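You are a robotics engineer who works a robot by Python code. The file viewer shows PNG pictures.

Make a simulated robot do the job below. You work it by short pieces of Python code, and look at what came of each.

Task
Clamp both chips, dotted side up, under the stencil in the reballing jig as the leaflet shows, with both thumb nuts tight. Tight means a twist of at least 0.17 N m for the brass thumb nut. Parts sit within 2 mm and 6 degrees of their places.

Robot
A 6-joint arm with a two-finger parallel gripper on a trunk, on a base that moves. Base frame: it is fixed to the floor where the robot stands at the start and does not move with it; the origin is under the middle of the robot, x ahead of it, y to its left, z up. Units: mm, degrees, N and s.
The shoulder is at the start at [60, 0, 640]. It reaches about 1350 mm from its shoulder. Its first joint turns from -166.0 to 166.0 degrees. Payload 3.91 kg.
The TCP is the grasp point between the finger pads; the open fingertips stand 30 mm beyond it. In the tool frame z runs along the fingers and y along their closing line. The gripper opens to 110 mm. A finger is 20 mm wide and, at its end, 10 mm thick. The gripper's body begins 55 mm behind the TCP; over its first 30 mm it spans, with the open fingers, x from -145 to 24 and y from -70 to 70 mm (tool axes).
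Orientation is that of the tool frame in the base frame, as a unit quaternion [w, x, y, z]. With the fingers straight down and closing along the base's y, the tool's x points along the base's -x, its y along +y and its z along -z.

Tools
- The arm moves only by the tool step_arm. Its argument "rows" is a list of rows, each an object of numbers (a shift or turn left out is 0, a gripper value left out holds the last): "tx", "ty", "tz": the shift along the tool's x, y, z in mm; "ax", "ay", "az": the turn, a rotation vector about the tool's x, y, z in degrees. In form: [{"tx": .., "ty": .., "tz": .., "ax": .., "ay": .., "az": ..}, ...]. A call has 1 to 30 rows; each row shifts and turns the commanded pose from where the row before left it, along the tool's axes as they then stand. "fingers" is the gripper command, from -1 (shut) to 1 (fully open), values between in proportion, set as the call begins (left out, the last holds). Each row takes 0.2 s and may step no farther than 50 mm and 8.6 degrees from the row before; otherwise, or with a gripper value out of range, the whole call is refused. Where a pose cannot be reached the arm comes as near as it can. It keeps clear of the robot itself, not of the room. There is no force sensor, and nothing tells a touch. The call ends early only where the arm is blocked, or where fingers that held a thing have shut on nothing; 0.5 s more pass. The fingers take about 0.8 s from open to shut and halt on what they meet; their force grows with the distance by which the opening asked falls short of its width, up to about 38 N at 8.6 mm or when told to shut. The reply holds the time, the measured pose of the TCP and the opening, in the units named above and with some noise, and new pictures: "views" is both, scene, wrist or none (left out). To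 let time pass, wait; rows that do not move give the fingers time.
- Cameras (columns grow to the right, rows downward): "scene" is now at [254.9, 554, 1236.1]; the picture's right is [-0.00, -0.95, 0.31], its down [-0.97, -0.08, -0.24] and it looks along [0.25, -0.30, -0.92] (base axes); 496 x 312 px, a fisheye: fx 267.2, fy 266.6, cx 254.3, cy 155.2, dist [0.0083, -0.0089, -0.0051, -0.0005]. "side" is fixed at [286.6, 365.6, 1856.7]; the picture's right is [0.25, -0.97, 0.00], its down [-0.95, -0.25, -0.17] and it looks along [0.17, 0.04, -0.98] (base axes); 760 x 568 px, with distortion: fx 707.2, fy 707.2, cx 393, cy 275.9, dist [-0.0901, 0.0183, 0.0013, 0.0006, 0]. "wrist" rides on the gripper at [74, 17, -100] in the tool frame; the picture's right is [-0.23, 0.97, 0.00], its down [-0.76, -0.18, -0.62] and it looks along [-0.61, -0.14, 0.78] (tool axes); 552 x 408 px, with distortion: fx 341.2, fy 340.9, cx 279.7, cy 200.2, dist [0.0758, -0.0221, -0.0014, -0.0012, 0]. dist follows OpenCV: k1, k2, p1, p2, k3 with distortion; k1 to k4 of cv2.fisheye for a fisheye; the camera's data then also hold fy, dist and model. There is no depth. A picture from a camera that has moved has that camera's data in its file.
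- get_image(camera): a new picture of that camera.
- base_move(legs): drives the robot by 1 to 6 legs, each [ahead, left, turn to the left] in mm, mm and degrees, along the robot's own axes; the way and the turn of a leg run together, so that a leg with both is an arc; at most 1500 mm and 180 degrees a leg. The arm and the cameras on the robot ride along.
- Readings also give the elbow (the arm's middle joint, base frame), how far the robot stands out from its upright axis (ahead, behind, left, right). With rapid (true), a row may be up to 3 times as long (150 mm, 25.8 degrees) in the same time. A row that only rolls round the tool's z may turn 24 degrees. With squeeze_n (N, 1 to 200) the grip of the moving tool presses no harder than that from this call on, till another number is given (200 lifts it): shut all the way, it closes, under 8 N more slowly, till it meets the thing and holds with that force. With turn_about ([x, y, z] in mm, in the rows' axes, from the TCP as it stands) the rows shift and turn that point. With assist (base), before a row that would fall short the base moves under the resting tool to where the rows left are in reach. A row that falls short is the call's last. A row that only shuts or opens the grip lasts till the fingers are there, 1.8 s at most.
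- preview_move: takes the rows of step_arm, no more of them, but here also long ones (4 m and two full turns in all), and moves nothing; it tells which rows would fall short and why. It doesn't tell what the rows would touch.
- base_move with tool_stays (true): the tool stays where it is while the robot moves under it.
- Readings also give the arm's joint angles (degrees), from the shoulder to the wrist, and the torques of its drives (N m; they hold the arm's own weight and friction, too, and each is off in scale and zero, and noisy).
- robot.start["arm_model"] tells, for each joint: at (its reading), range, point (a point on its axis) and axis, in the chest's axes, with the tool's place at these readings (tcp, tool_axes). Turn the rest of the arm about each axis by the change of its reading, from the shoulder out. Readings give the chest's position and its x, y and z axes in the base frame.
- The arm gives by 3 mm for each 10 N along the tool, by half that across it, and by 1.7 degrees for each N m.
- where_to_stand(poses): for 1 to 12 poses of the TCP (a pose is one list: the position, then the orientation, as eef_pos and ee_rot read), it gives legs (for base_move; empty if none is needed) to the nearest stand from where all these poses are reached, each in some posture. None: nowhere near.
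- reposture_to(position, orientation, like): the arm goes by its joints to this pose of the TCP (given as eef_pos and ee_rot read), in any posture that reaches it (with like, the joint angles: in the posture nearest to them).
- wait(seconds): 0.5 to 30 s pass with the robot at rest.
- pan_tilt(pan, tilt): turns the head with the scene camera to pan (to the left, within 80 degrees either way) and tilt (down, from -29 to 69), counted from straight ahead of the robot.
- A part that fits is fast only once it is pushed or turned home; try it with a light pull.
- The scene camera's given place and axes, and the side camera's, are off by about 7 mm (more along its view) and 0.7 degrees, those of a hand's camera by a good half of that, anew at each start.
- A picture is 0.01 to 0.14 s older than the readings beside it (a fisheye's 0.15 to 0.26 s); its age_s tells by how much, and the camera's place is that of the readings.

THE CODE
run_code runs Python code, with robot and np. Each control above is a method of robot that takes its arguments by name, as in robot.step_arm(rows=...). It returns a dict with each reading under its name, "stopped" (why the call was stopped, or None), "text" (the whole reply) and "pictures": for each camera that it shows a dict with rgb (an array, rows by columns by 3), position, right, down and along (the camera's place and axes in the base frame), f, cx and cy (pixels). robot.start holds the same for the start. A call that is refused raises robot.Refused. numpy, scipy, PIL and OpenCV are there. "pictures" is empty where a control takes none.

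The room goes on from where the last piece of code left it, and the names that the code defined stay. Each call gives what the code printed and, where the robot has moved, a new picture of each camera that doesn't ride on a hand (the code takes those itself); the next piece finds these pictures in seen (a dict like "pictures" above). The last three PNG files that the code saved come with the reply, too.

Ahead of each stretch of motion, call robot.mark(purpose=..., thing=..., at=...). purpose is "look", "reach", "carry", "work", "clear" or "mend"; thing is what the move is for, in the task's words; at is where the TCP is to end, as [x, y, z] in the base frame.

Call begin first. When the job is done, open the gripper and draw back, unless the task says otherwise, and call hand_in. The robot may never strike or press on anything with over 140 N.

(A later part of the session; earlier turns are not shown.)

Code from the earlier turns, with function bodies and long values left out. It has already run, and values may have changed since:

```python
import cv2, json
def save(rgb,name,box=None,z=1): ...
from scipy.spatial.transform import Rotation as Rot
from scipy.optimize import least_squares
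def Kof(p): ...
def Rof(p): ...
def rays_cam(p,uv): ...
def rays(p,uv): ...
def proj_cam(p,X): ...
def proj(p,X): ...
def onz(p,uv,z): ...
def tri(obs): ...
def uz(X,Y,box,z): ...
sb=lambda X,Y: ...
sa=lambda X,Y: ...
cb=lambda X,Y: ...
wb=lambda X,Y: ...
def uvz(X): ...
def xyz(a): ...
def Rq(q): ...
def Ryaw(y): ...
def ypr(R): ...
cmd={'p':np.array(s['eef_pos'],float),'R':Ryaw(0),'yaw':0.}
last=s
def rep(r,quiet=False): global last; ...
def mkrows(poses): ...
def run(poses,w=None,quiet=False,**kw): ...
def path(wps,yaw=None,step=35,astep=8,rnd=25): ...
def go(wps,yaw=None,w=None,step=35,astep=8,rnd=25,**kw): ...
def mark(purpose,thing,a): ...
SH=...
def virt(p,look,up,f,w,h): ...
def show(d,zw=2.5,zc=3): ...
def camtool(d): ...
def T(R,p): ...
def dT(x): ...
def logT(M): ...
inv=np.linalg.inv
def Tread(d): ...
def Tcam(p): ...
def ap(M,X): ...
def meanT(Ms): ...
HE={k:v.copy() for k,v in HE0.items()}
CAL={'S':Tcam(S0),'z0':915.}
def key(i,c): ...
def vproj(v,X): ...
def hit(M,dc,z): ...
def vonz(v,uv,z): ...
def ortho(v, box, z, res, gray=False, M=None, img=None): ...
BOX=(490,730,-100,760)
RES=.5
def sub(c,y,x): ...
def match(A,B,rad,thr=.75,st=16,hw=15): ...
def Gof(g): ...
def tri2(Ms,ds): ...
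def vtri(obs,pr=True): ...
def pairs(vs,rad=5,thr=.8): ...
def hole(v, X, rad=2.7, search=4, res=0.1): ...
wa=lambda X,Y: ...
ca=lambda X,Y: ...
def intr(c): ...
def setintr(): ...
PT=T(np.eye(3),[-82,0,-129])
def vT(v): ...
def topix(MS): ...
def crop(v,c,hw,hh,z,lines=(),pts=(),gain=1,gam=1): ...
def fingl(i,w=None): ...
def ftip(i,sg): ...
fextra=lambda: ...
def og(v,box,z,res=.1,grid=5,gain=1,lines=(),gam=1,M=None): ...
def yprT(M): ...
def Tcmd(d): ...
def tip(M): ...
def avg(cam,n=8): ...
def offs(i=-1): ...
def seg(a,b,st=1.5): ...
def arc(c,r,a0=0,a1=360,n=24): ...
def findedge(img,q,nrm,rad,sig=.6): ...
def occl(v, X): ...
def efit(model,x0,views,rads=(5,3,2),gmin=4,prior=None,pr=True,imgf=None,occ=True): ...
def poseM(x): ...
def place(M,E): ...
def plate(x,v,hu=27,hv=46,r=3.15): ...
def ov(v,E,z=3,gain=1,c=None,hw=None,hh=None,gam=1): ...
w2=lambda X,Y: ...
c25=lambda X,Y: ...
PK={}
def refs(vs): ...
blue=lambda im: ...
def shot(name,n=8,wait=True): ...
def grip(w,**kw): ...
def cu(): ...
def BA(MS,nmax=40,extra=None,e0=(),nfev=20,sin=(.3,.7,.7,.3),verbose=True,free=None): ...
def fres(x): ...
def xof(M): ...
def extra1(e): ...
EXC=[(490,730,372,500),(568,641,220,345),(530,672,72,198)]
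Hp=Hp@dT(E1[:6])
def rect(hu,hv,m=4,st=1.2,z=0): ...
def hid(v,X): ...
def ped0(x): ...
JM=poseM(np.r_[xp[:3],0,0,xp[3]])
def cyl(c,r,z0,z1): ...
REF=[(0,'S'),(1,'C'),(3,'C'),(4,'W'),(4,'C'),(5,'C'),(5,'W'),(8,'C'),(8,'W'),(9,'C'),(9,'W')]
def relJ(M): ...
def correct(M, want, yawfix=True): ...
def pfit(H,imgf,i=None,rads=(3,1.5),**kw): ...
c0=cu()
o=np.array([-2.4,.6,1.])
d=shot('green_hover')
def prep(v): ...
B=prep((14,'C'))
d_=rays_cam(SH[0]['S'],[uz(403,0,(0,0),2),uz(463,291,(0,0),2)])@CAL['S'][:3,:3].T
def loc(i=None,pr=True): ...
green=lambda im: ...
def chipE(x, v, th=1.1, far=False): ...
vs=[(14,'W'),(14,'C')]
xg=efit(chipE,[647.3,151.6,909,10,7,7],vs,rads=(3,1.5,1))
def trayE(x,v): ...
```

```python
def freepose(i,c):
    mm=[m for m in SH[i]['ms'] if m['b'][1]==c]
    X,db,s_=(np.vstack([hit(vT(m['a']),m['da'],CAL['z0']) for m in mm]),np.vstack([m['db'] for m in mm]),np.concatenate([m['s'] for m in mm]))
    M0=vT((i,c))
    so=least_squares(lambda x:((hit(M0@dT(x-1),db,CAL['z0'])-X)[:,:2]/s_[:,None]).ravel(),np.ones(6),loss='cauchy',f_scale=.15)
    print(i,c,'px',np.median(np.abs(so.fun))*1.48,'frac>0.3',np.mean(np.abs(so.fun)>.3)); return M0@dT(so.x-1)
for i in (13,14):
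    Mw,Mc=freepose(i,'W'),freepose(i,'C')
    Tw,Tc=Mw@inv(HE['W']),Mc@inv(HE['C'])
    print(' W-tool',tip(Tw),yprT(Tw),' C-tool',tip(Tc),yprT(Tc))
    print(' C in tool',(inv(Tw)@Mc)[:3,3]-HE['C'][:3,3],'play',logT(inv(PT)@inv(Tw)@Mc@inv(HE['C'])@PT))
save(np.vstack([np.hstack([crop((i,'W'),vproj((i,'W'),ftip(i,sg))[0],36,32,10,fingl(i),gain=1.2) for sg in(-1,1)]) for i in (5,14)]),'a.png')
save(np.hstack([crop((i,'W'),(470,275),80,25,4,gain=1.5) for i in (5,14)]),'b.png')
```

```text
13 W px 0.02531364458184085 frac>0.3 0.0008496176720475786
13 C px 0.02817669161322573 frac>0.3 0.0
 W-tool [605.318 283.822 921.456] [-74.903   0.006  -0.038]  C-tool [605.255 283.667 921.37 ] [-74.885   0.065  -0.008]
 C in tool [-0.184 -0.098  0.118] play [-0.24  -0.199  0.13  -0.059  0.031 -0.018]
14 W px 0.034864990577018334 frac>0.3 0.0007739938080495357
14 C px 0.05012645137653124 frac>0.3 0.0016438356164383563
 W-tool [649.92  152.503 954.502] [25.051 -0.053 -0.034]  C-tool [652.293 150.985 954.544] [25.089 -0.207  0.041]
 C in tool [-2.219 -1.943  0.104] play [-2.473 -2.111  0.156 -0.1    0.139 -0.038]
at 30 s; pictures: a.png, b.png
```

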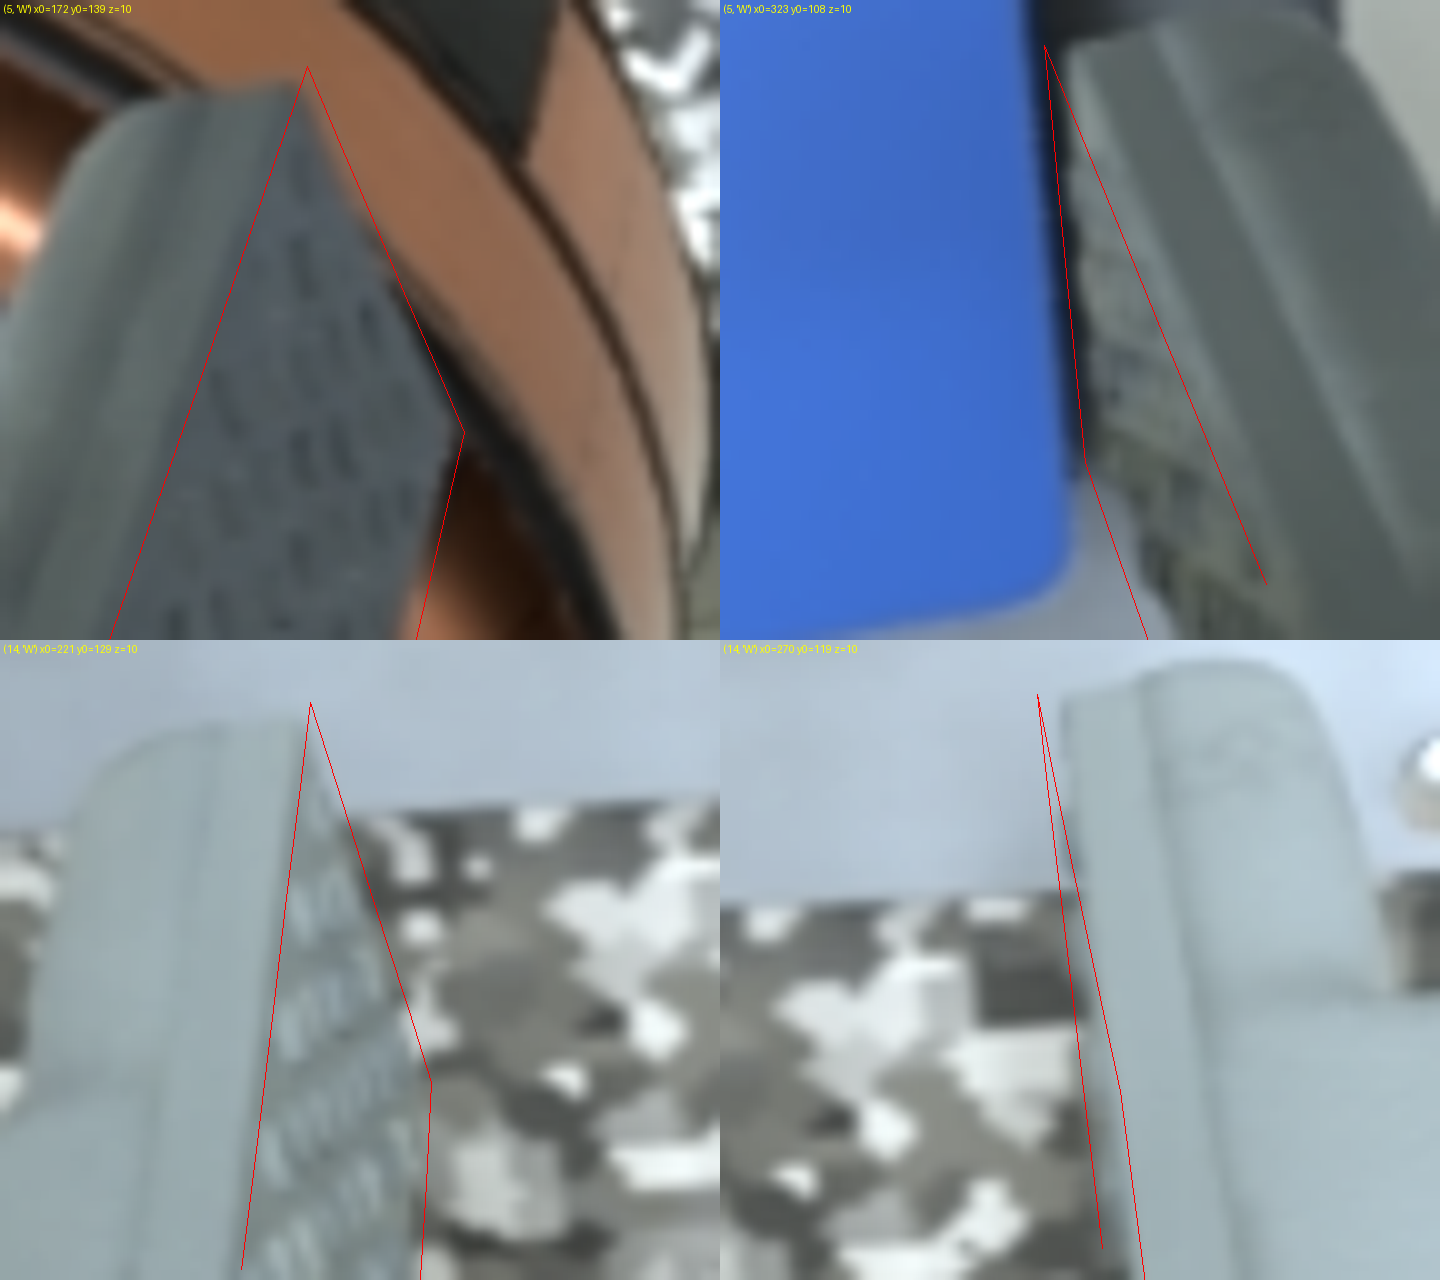

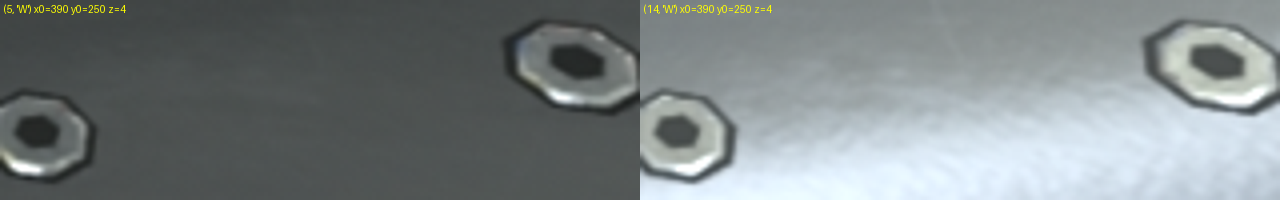

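```python
Tw=freepose(14,'W')@inv(HE['W']); Mc=freepose(14,'C')
dl=(inv(Tw)@Mc)[:3,3]-HE['C'][:3,3]; dr=Rot.from_matrix((inv(Tw)@Mc)[:3,:3]@HE['C'][:3,:3].T).as_rotvec(degrees=True)
A_=(Ryaw(25.05).T-Ryaw(-75).T)[:2,:2]; WOFF=np.r_[np.linalg.solve(A_,dl[:2]),0]; WROT=np.r_[np.linalg.solve(A_,dr[:2]),0]*0; print(WOFF,dr)
CT=T(np.eye(3),HE['C'][:3,3])
def setplay(d,e):
    y=yprT(Tread(d))[0]; A=Ryaw(y).T-Ryaw(-75).T
    d['pe']=np.array(e); d['play']=logT(inv(PT)@CT@dT(np.r_[A@WOFF,A@WROT]+e)@inv(CT)@PT)
def loc(i=None,pr=True,sp=(.03,.03,.03,.01,.01,.01)):
    i=len(SH)-1 if i is None else i; d=SH[i]
    Tr=Gof(CAL['g'])@Tread(d)
    if 'ms' not in d: d['T']=Tr.copy(); d['T'][:3,3]=.5*(Tr[:3,3]+Tcmd(d)[:3,3]+[-2.3,.6,1]) if np.linalg.norm(Tr[:3,3]-Tcmd(d)[:3,3])<8 else Tr[:3,3]
    setplay(d,np.zeros(6))
    for rad in (14,4):
        ms=[m for c in 'WC' for B in [prep((i,c))] for m in (match(A,B,rad,.8,st=12) for A in refs([v for v in REF if v[0]!=i])) if m]
        ob={}
        for c in 'WC':
            mm=[m for m in ms if m['b'][1]==c]
            if mm: ob[c]=(np.vstack([hit(vT(m['a']),m['da'],CAL['z0']) for m in mm]),np.vstack([m['db'] for m in mm]),np.concatenate([m['s'] for m in mm]))
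        def f(x):
            x=x-1; d['T']=Tr@dT(x[:6]); setplay(d,x[6:])
            r=np.concatenate([((hit(vT((i,c)),db,CAL['z0'])-X)[:,:2]/s_[:,None]/.15).ravel() for c,(X,db,s_) in ob.items()])
            return np.r_[r/(1+(r/2)**2)**.35,x/np.r_[2,2,2,.3,.3,.3,sp]]
        so=least_squares(f,np.r_[logT(inv(Tr)@d['T']),d['pe']]+1); f(so.x)
    d['ms']=topix(ms)
    if pr: print('loc px %.3f'%(np.median(np.abs(so.fun))*.15*1.48),{c:len(o[2]) for c,o in ob.items()},'tip',tip(d['T']),'ypr',yprT(d['T']),'tip-cmd',offs(i),'vs reading',d['T'][:3,3]-Tread(d)[:3,3],'play',d['pe'])
SH[14]['T']=Tw; loc(14)
vs=[(14,'W'),(14,'C')]
xg=efit(chipE,[647.3,151.6,909,10,7,7],vs,rads=(2,1.5,1),imgf=green,gmin=2)
xg2=efit(lambda x,v:chipE(x,v,x[6]),[*xg,1.1],vs,rads=(.8,.6))
save(np.hstack([ov(v,chipE(xg,v),z=14,c=xg[:3],hw=26,hh=32,gain=g) for v,g in zip(vs,(1,1.2))]),'a.png')
xt=efit(trayE,[673,193,908,118],vs+[(1,'C')],rads=(4,2,1.2))
print('post',vtri([((14,'W'),wa(724,203)),((14,'C'),ca(705,662))]))
print('nut2',vtri([((14,'W'),wa(469,227)),((14,'C'),ca(1021,719))]),'nut1',vtri([((14,'W'),wa(677,9)),((14,'C'),ca(719,834))]))
save(np.vstack([np.hstack([crop((i,'C'),vproj((i,'C'),ftip(i,sg))[0],45,42,8,fingl(i),gain=1.8) for sg in(1,-1)]) for i in (14,)]),'b.png')
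save(np.hstack([og(v,(625,682,135,200),908,res=.09,grid=5,gain=1.1) for v in vs]),'c.png')
```

```text
14 W px 0.034864990577018334 frac>0.3 0.0007739938080495357
14 C px 0.05012645137653124 frac>0.3 0.0016438356164383563
[1.761 0.777 0.   ] [-0.1    0.139 -0.038]
loc px 0.044 {'W': 1287, 'C': 1832} tip [649.989 152.421 954.565] ypr [25.072 -0.143  0.004] tip-cmd [-2.411  1.021  0.565] vs reading [ 2.13   0.238 -1.935] play [ 0.15   0.105  0.051 -0.045  0.045 -0.015]
  fit [647.245 151.561 909.489  10.62    6.8     7.045] n [56, 56] mad px 0.13
  fit [646.909 151.417 907.537  10.536   8.032   7.241  -4.437] n [55, 25] mad px 0.072
  fit [674.059 192.412 907.708 119.567] n [126, 91, 96] mad px 0.184
post (array([634.23 , 157.891, 914.969]), [[0.56, -0.07], [0.24, 0.02]])
nut2 (array([633.846, 107.908, 920.836]), [[0.32, -0.14], [0.16, 0.02]]) nut1 (array([599.917, 151.175, 920.929]), [[0.12, -0.02], [0.06, 0.01]])
at 30 s; pictures: a.png, b.png, c.png
```

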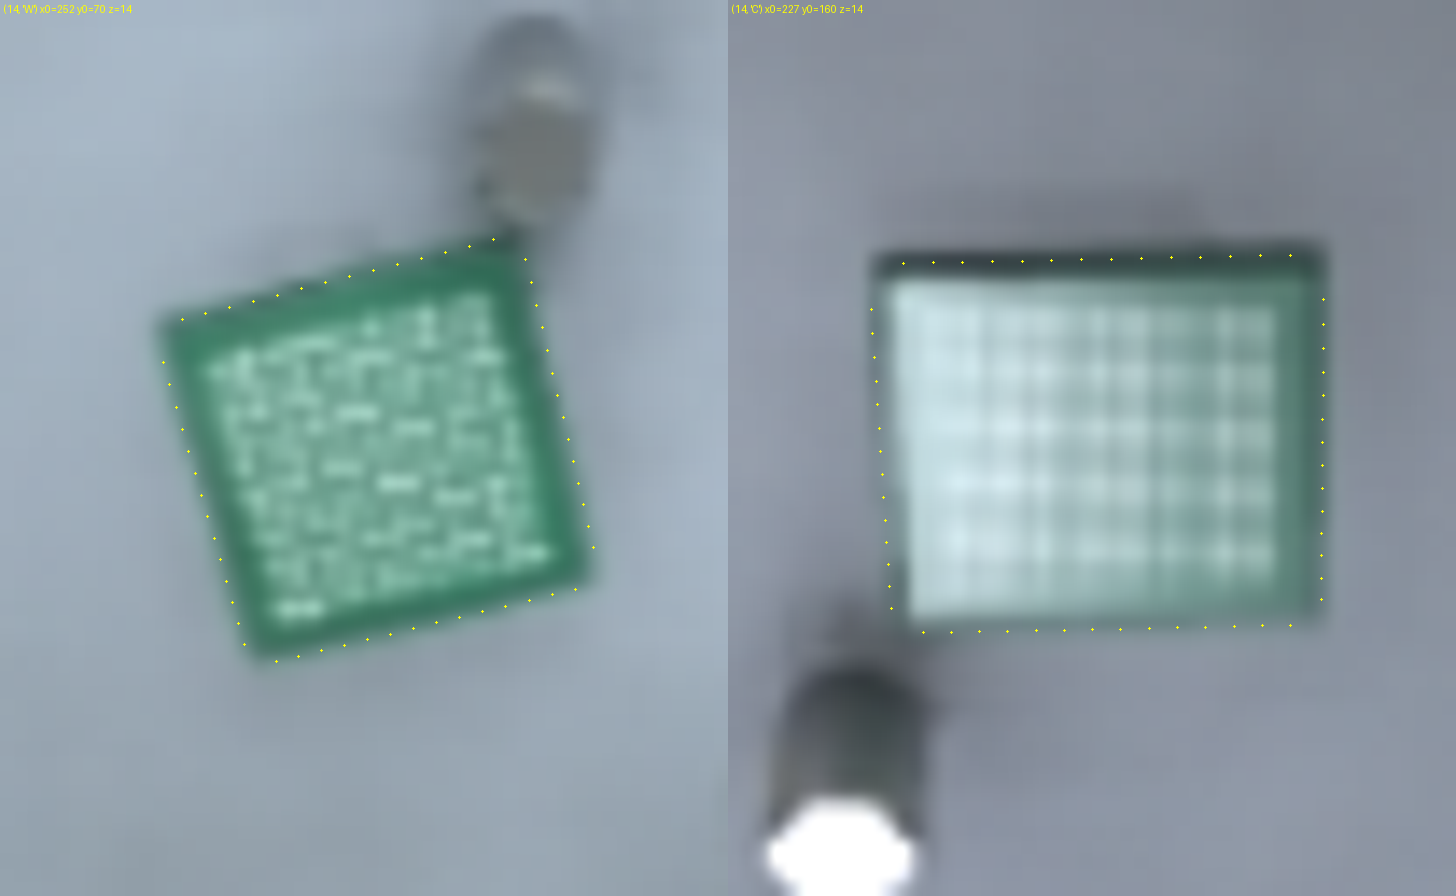

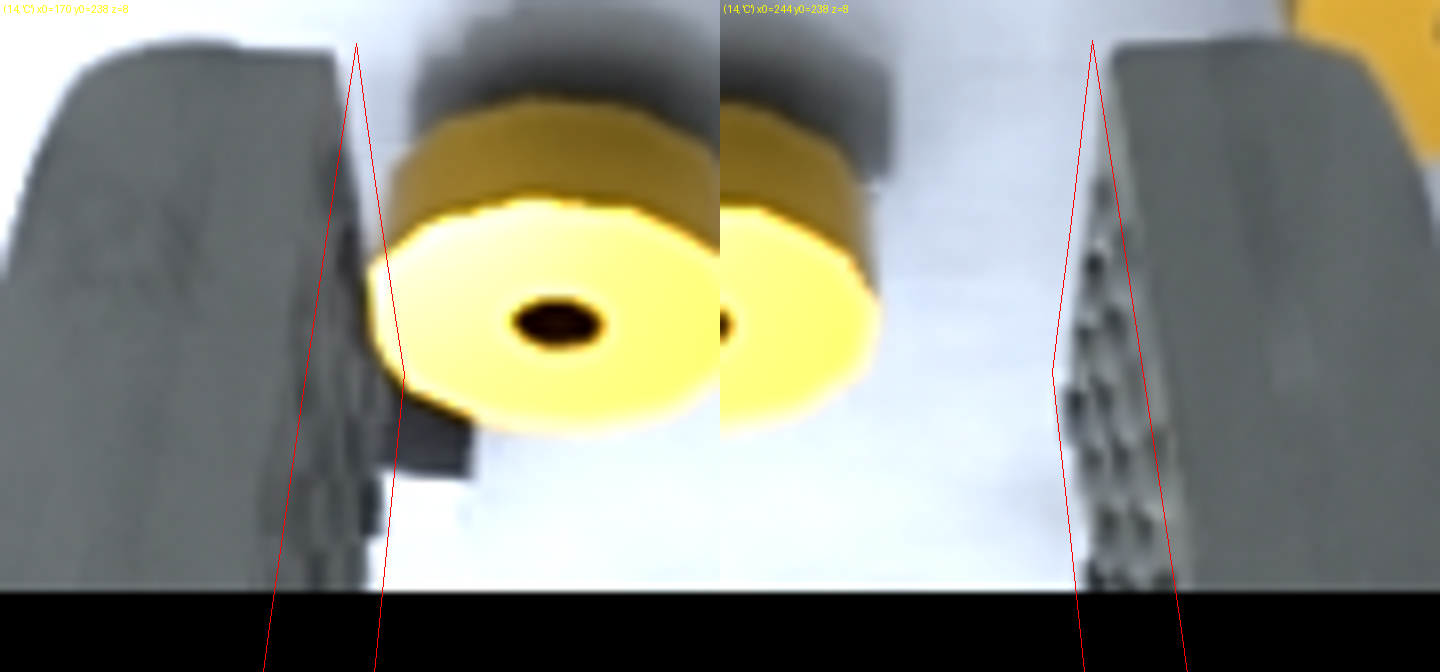

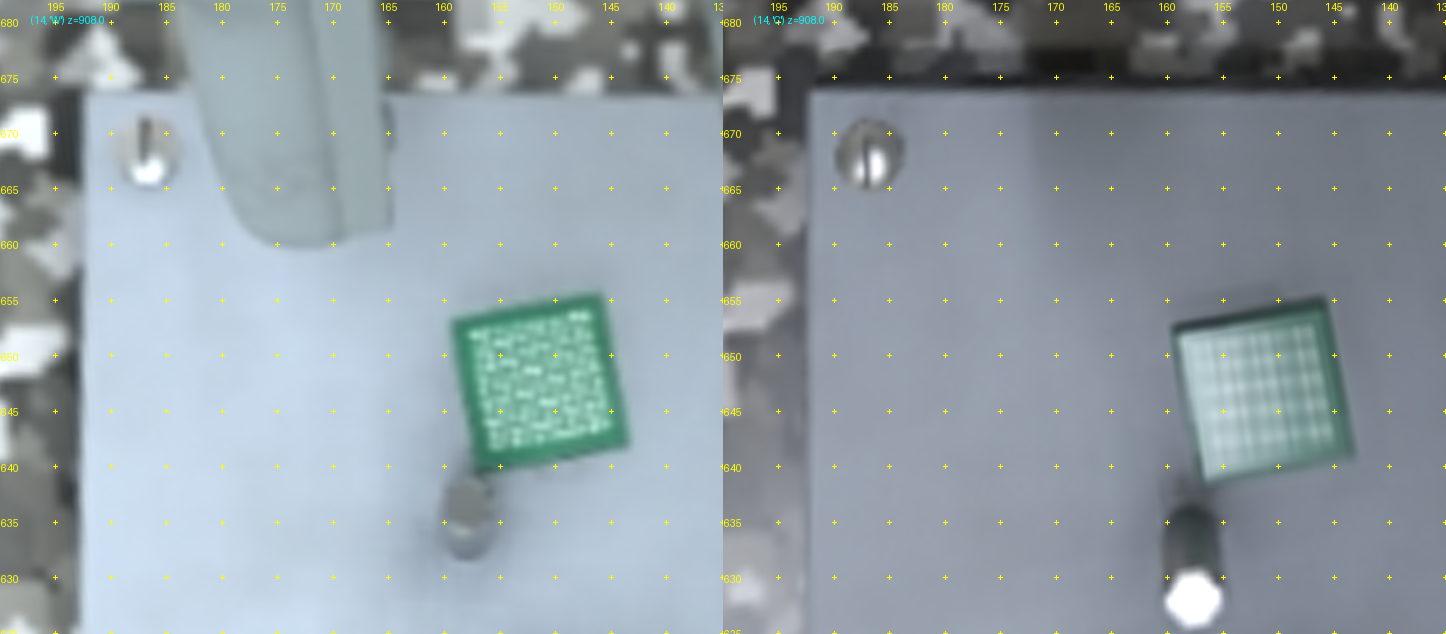

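```python
WROT=np.r_[np.linalg.solve(A_,dr[:2]*.7),0]
REF+=[(14,'W'),(14,'C')]
def rz(a): return Rot.from_euler('z',a,degrees=True).as_matrix()
def totip(want,i=-1): return np.array(want,float)+[0,0,30]-offs(i)
gt=np.array([647.3,151.5,0])+rz(10.6)@[2.5,0,0]
mark('reach','green chip',gt+[0,0,938.5])
go([totip(gt+[0,0,925]),totip(gt+[0,0,911.5])],yaw=26.05,step=12,rnd=8)
d=shot('green_low'); loc(); print(tip(d['T'])-gt)
i=len(SH)-1; vs=[(i,'W'),(i,'C')]
xg=efit(chipE,[647.3,151.5,909.3,10.6,7,7],vs,rads=(2,1.5,1),imgf=green,gmin=2)
save(np.hstack([ov(v,chipE(xg,v),z=7,c=xg[:3],hw=52,hh=52,gain=g) for v,g in zip(vs,(1,1.4))]),'a.png')
```

```text
t 31.0 stop None uvz [648.941 149.827 942.   ] err [-3.227 -1.111  1.065] ypr [26.015  0.005  0.115] w 21.5
   q [-31.3, 2.1, 0.0, 101.2, 0.0, 76.4, 5.3] tau [-0.85, -29.5, -1.0, -24.52, 0.06, -0.01, -0.07]
t 31.5 stop None uvz [648.968 149.923 942.1  ] err [-3.2   -1.015  1.165] ypr [26.015  0.005  0.115] w 21.5
   q [-31.3, 2.1, 0.0, 101.2, 0.0, 76.4, 5.3] tau [-0.66, -28.56, -1.3, -25.08, -0.04, 0.03, -0.09]
shot 15 green_low
loc px 0.034 {'W': 1397, 'C': 957} tip [650.636 151.152 911.766] ypr [26.059  0.218 -0.028] tip-cmd [-1.533  0.214  0.831] vs reading [ 1.553  1.243 -0.334] play [ 0.013  0.11   0.138 -0.019 -0.013 -0.011]
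[  0.878  -0.808 911.766]
  fit [647.316 151.547 909.312  10.281   6.744   6.918] n [56, 50] mad px 0.139
at 32 s; pictures: scene, side, a.png
```

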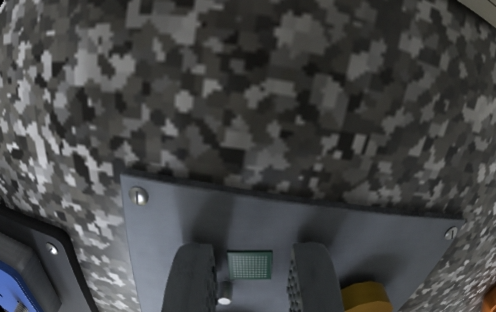

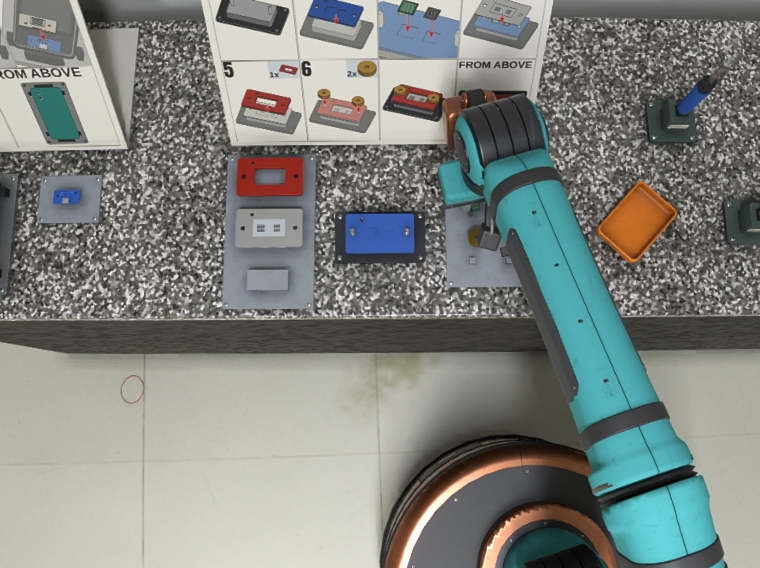

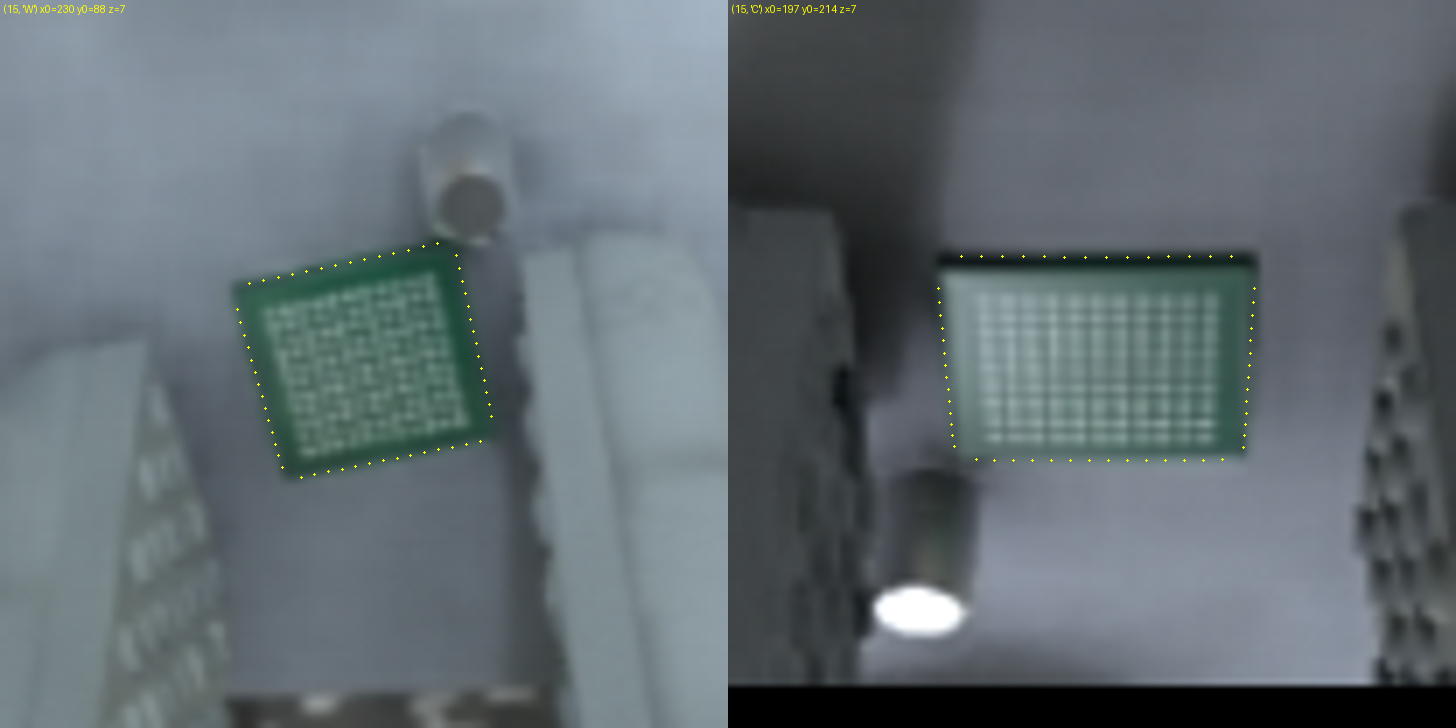

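```python
go([totip(gt+[.15,-.15,908.15])],step=1.5)
d=shot('green_touch'); loc(); print(tip(d['T'])-gt)
i=len(SH)-1; vs=[(i,'W'),(i,'C')]
def zoom(c,E=lambda v:[],i=None,z=7,h=52,g=(1,1.5),name='a.png'):
    i=len(SH)-1 if i is None else i
    save(np.hstack([ov((i,k),E((i,k)),z=z,c=c,hw=h,hh=h,gain=gg) for k,gg in zip('WC',g)]),name)
zoom(xg[:3])
```

```text
t 32.4 stop None uvz [649.561 153.184 938.8  ] err [-1.879  1.588  1.481] ypr [26.015  0.005  0.115] w 21.5
   q [-31.5, 2.2, 0.0, 101.5, 0.0, 76.1, 5.5] tau [0.67, -29.39, -0.93, -24.44, -0.15, 0.09, 0.01]
t 32.9 stop None uvz [648.63  152.819 938.7  ] err [-2.81   1.223  1.381] ypr [26.015  0.005  0.115] w 21.5
   q [-31.5, 2.1, 0.0, 101.6, 0.0, 76.0, 5.5] tau [-1.04, -28.52, -0.62, -23.15, 0.12, 0.17, -0.15]
shot 16 green_touch
loc px 0.035 {'W': 1297, 'C': 869} tip [649.658 152.919 908.664] ypr [26.056  0.25  -0.034] tip-cmd [-1.782  1.323  1.345] vs reading [ 0.898  0.118 -0.036] play [-0.225 -0.004  0.142  0.    -0.029 -0.019]
[ -0.099   0.96  908.664]
at 33 s; pictures: scene, side, a.png
```

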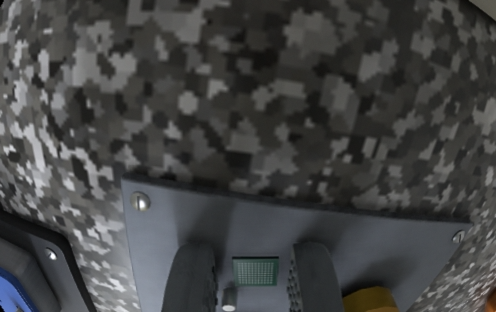

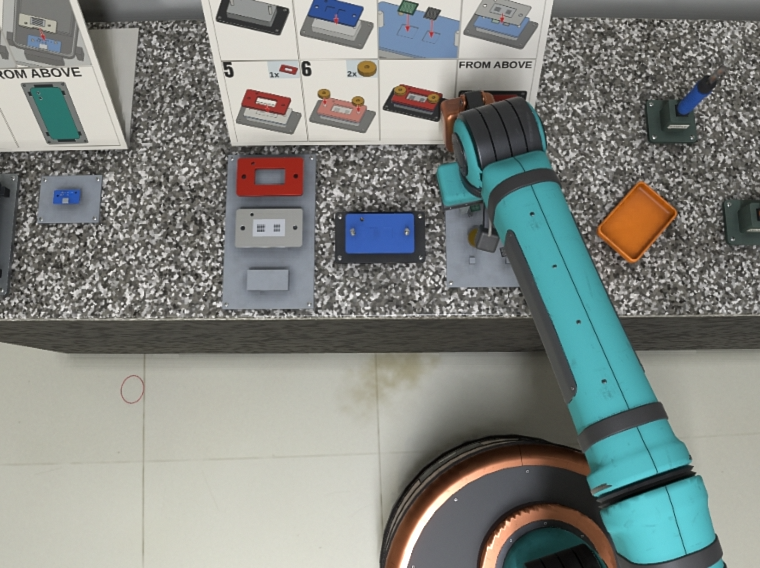

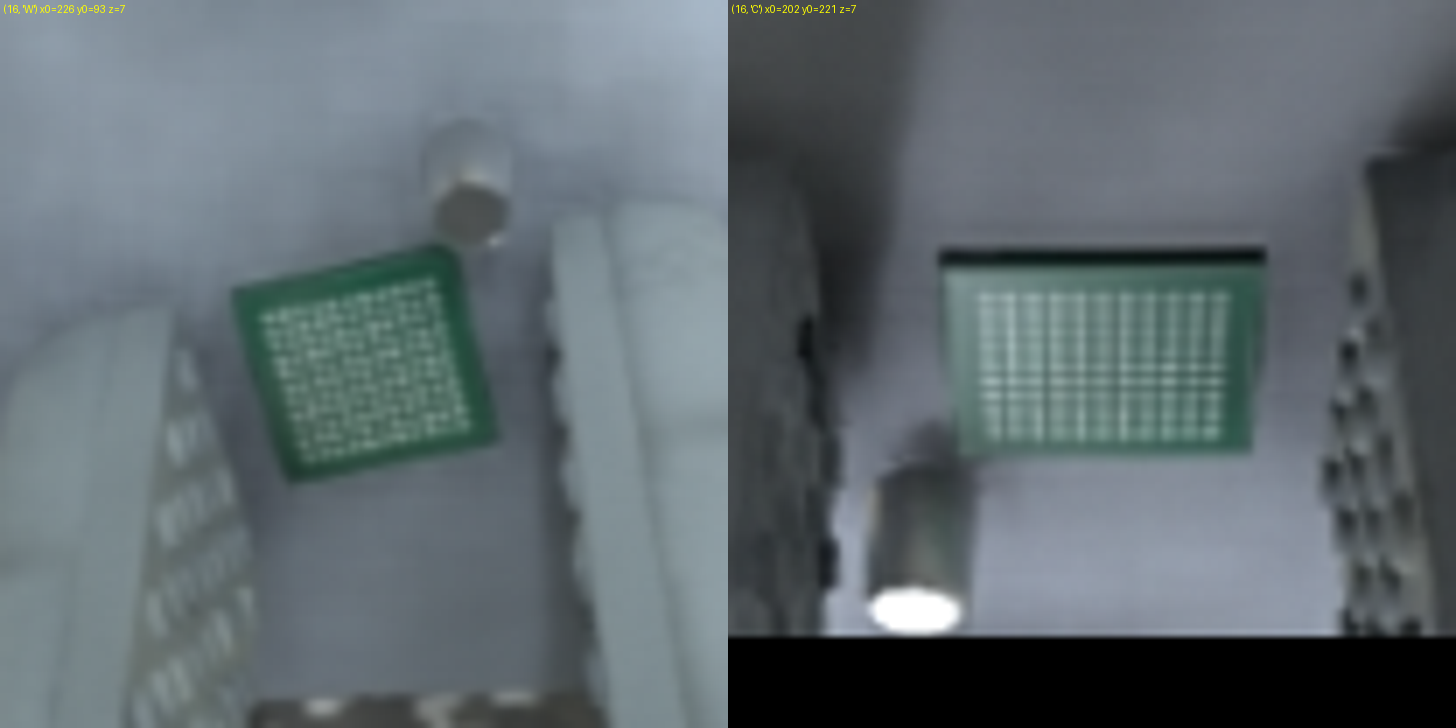

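```python
go([cu()+[0,0,-.55]])
d=shot('green_touch2'); loc(); print(tip(d['T'])-gt)
```

```text
t 33.3 stop None uvz [648.63  152.819 938.7  ] err [-2.81   1.223  1.931] ypr [26.015  0.005  0.115] w 21.4
   q [-31.5, 2.1, 0.0, 101.6, 0.0, 76.0, 5.5] tau [0.27, -25.67, -1.11, -22.49, -0.28, 0.06, -0.14]
t 33.8 stop None uvz [648.726 152.793 938.7  ] err [-2.714  1.196  1.931] ypr [26.015  0.005  0.115] w 21.5
   q [-31.5, 2.1, 0.0, 101.5, 0.0, 76.1, 5.4] tau [0.35, -25.61, -0.94, -22.8, -0.15, 0.06, -0.08]
shot 17 green_touch2
loc px 0.035 {'W': 1297, 'C': 872} tip [649.612 152.841 908.64 ] ypr [26.063  0.188 -0.037] tip-cmd [-1.828  1.244  1.871] vs reading [ 0.788  0.067 -0.06 ] play [ 0.003  0.133  0.129 -0.017 -0.017 -0.011]
[ -0.145   0.881 908.64 ]
at 34 s; pictures: scene, side
```

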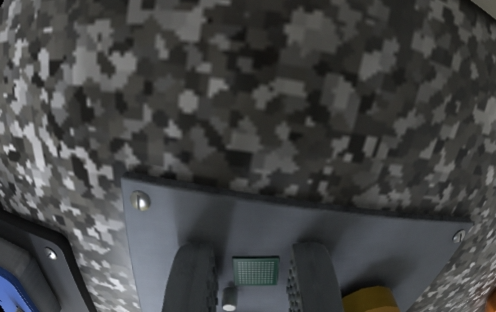

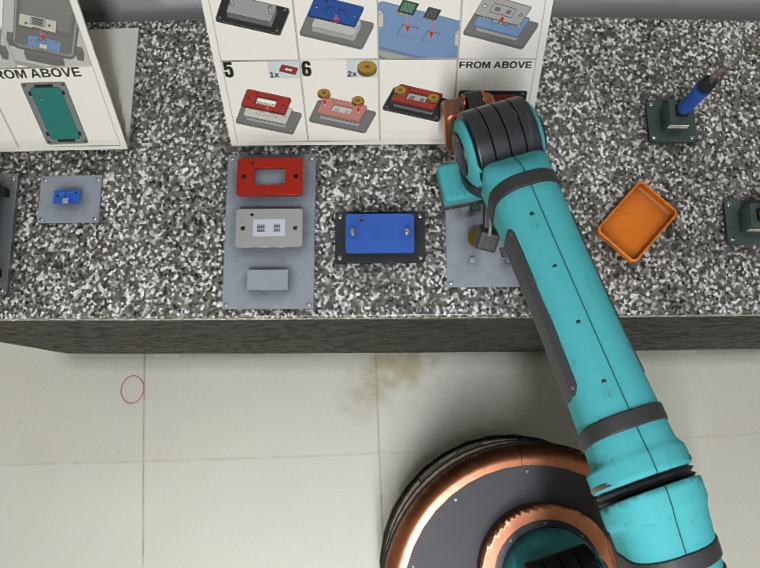

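```python
TIPX=.64
run([(xyz(cu()+[0,0,.6]),cmd['R'])],quiet=True)
grip(0,squeeze_n=9)
d=shot('green_grip'); loc()
i=len(SH)-1; vs=[(i,'W'),(i,'C')]
xg=efit(chipE,[647.2,152.4,909.3,10.6,6.9,6.9],vs,rads=(2,1.5,1),imgf=green,gmin=2,occ=False)
print(ap(inv(d['T']),xg[:3]))
zoom(xg[:3],lambda v:chipE(xg,v))
```

```text
t 35.1 stop None uvz [648.303 152.391 938.7  ] err [-3.137  0.795  1.331] ypr [26.015  0.     0.   ] w 13.4
   q [-31.5, 2.1, 0.0, 101.5, 0.0, 76.3, 5.5] tau [-0.12, -28.46, -1.02, -23.54, -0.09, 0.15, -0.15]
t 35.6 stop None uvz [647.11  152.203 937.8  ] err [-4.33   0.607  0.431] ypr [26.015  0.     0.   ] w 13.3
   q [-31.4, 2.1, 0.0, 101.5, 0.0, 76.3, 5.5] tau [-0.47, -27.42, -1.08, -24.0, -0.12, 0.07, -0.06]
shot 18 green_grip
loc px 0.035 {'W': 1305, 'C': 833} tip [649.113 152.323 908.659] ypr [26.035  0.001 -0.115] tip-cmd [-2.327  0.727  1.289] vs reading [2.003 0.181 0.858] play [ 0.009  0.117  0.134 -0.018 -0.013 -0.008]
  fit [646.427 151.818 909.258  10.721   6.812   6.675] n [47, 26] mad px 0.064
[ 2.733 -0.007 29.401]
at 36 s; pictures: scene, side, a.png
```

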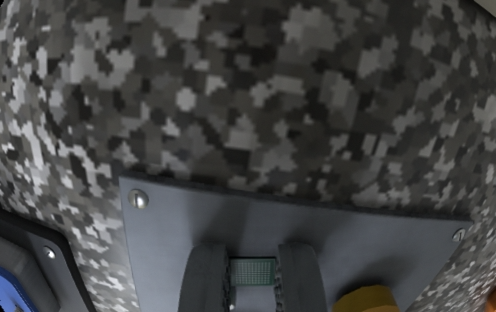

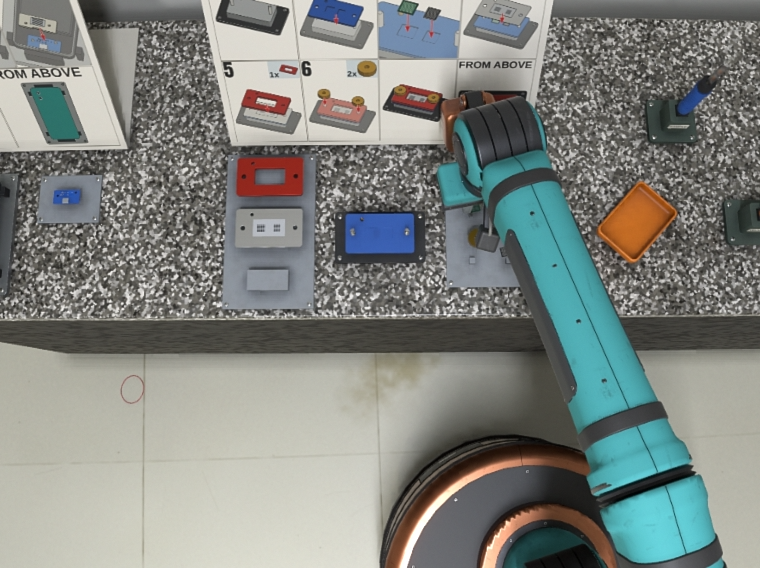

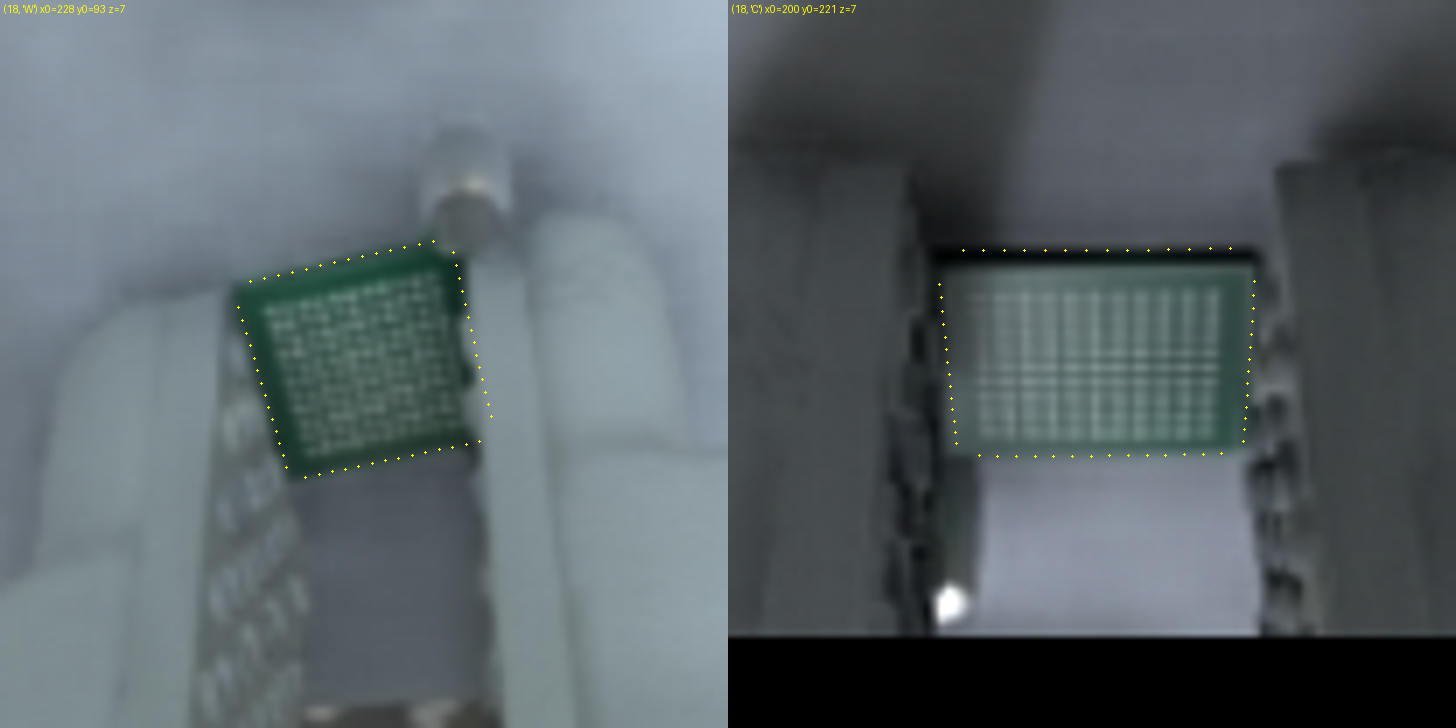

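```python
Hg=inv(d['T'])@poseM(np.r_[xg[:3],0,0,xg[3]])
pg=ap(JM,[.45+2.73,11.2,0]); o=np.array([-2.4,1.,.6])
mark('carry','green chip',[pg[0],pg[1],961])
c0=cu(); hv=np.array([pg[0],pg[1],1000])-o
go([c0+[1,0,14],c0+[1,0,66],hv+[3,-12,6],hv],yaw=15.1,step=22,rnd=30)
d=shot('green_over'); loc(); show(d,2.5,3)
```

```text
t 38.4 stop None uvz [607.749 294.289 999.6  ] err [-2.782  0.941  0.2  ] ypr [15.174 -0.098  0.129] w 13.3
   q [-45.1, 3.2, 0.0, 93.9, 0.1, 82.8, 29.9] tau [-0.22, -29.71, -0.5, -24.96, -0.02, 0.09, -0.16]
t 38.9 stop None uvz [608.081 293.99  999.3  ] err [-2.45   0.641 -0.1  ] ypr [15.174 -0.082  0.243] w 13.3
   q [-45.0, 3.2, 0.0, 93.9, 0.2, 82.7, 29.8] tau [-0.57, -30.1, -0.92, -24.86, -0.02, 0.04, -0.07]
shot 19 green_over
loc px 0.039 {'W': 1634, 'C': 1498} tip [607.868 295.184 969.67 ] ypr [15.258  0.02   0.096] tip-cmd [-2.663  1.835  0.27 ] vs reading [-0.223  1.143  0.37 ] play [ 0.05   0.027  0.005 -0.02   0.029 -0.007]
at 39 s; pictures: scene, side, a.png, b.png
```

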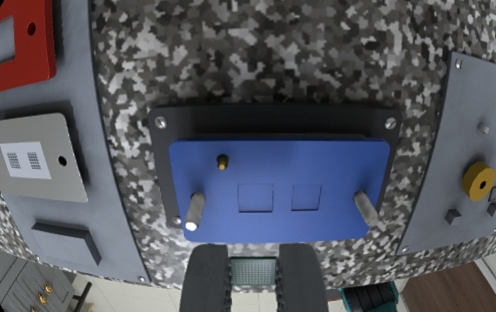

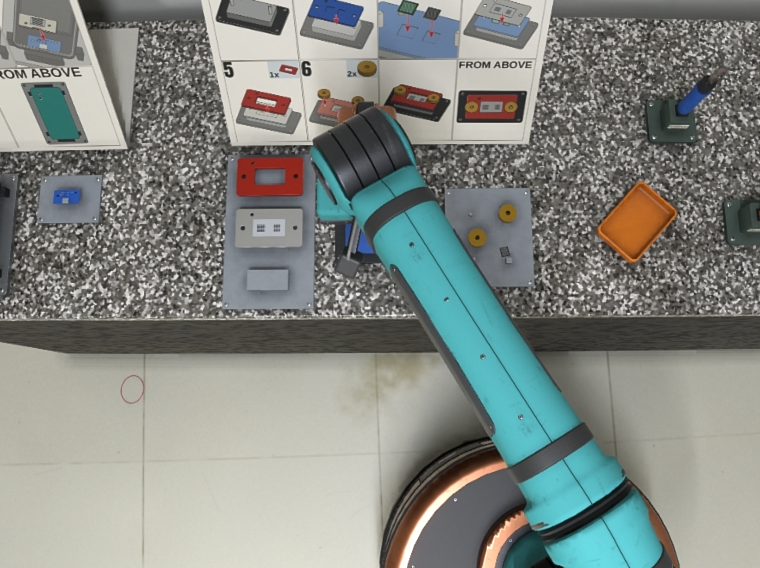

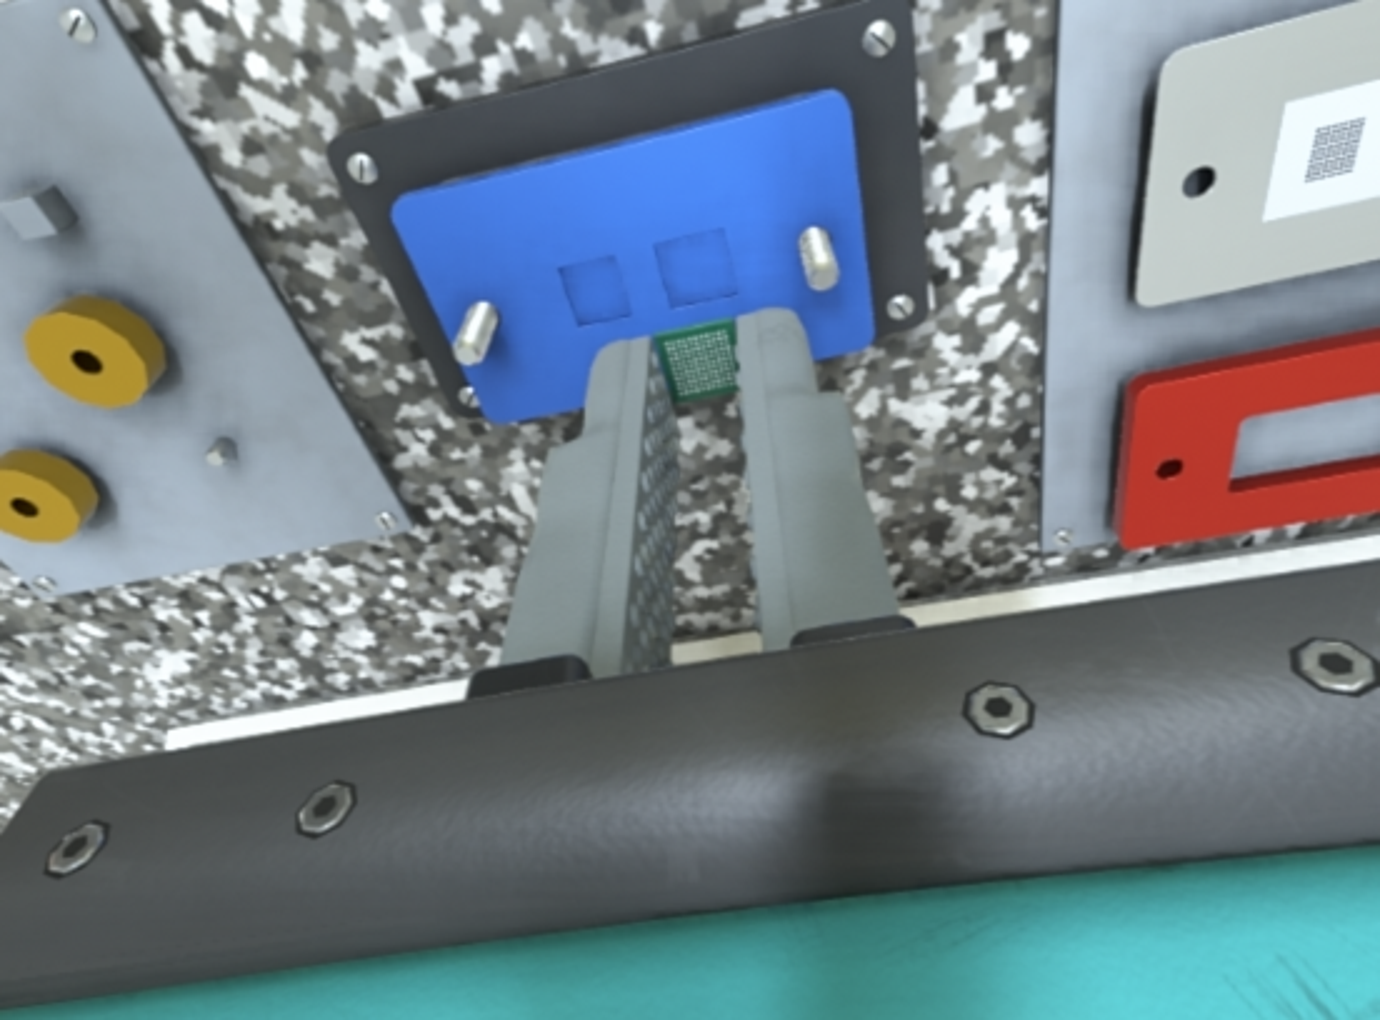

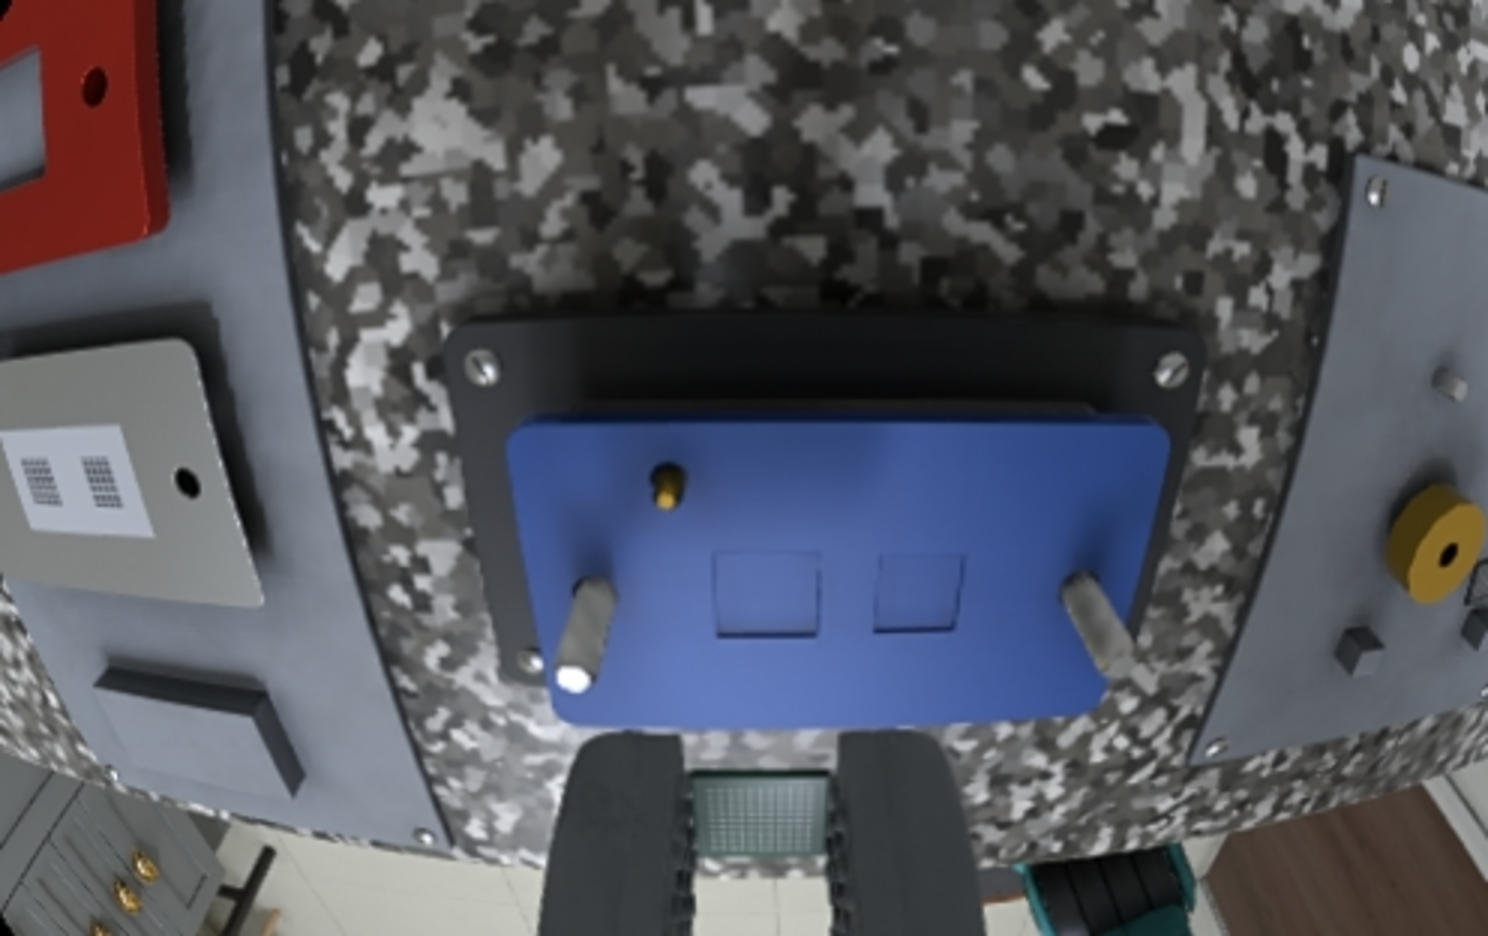

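```python
REF+=[(19,'W'),(19,'C')]
def slab(x,v,th=4,hu=27,hv=46,near=True,m=6):
    M=poseM(x); c=ap(inv(M),vT(v)[:3,3]); E=[]
    for s_ in(-1,1):
        n=c[0]*s_>hu
        if near or not n: E.append(seg([s_*hu,-hv+m,-th*n],[s_*hu,hv-m,-th*n],-50))
        n=c[1]*s_>hv
        if near or not n: E.append(seg([-hu+m,s_*hv,-th*n],[hu-m,s_*hv,-th*n],-30))
    return place(M,np.vstack(E))
vs=[(19,'W'),(19,'C')]
xb=efit(lambda x,v:slab(x,v,near=False),xof(JM@dT(np.r_[.4,.2,4.1,0,0,0])),vs,rads=(3,1.5),imgf=blue)
BM=poseM(xb); print(relJ(BM))
def pv(v,M,box=(-10,10,-20,21),z=0,gain=1.3,res=.03,grid=2,**k): return og(v,box,z,res=res,grid=grid,gain=gain,M=inv(M)@vT(v),**k)
save(np.vstack([pv(v,BM) for v in vs]),'a.png')
save(np.vstack([pv((9,c),SH[9]['T']@Hp,gain=g) for c,g in zip('WC',(1.2,1.8))]),'b.png')
# finger side face x=-10 seen from the head camera: rows = tool z, columns = tool y
Mf=SH[19]['T']@T(np.array([[0,0,-1],[0,1,0],[1,0,0.]]),[-10,0,0])
save(og((19,'C'),(5,35,-25,25),0,res=.04,grid=2,gain=1.6,M=inv(Mf)@vT((19,'C'))),'c.png')
Mg=SH[19]['T']@Hg; xg=efit(chipE,[*Mg[:3,3],xof(Mg)[5],6.8,6.7],vs,rads=(1.5,1),imgf=green,gmin=2,occ=False); print(ap(inv(SH[19]['T']),xg[:3]))
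```

```text
fit [605.479 283.407 929.966  -0.197  -0.064  -0.355] n [72, 78] mad px 0.117
[ 0.614  0.239  4.111 -0.197 -0.064  0.094]
  fit [605.025 295.375 970.389  -0.272   6.928   6.724] n [47, 32] mad px 0.052
[ 2.843  0.181 29.281]
at 39 s; pictures: a.png, b.png, c.png
```

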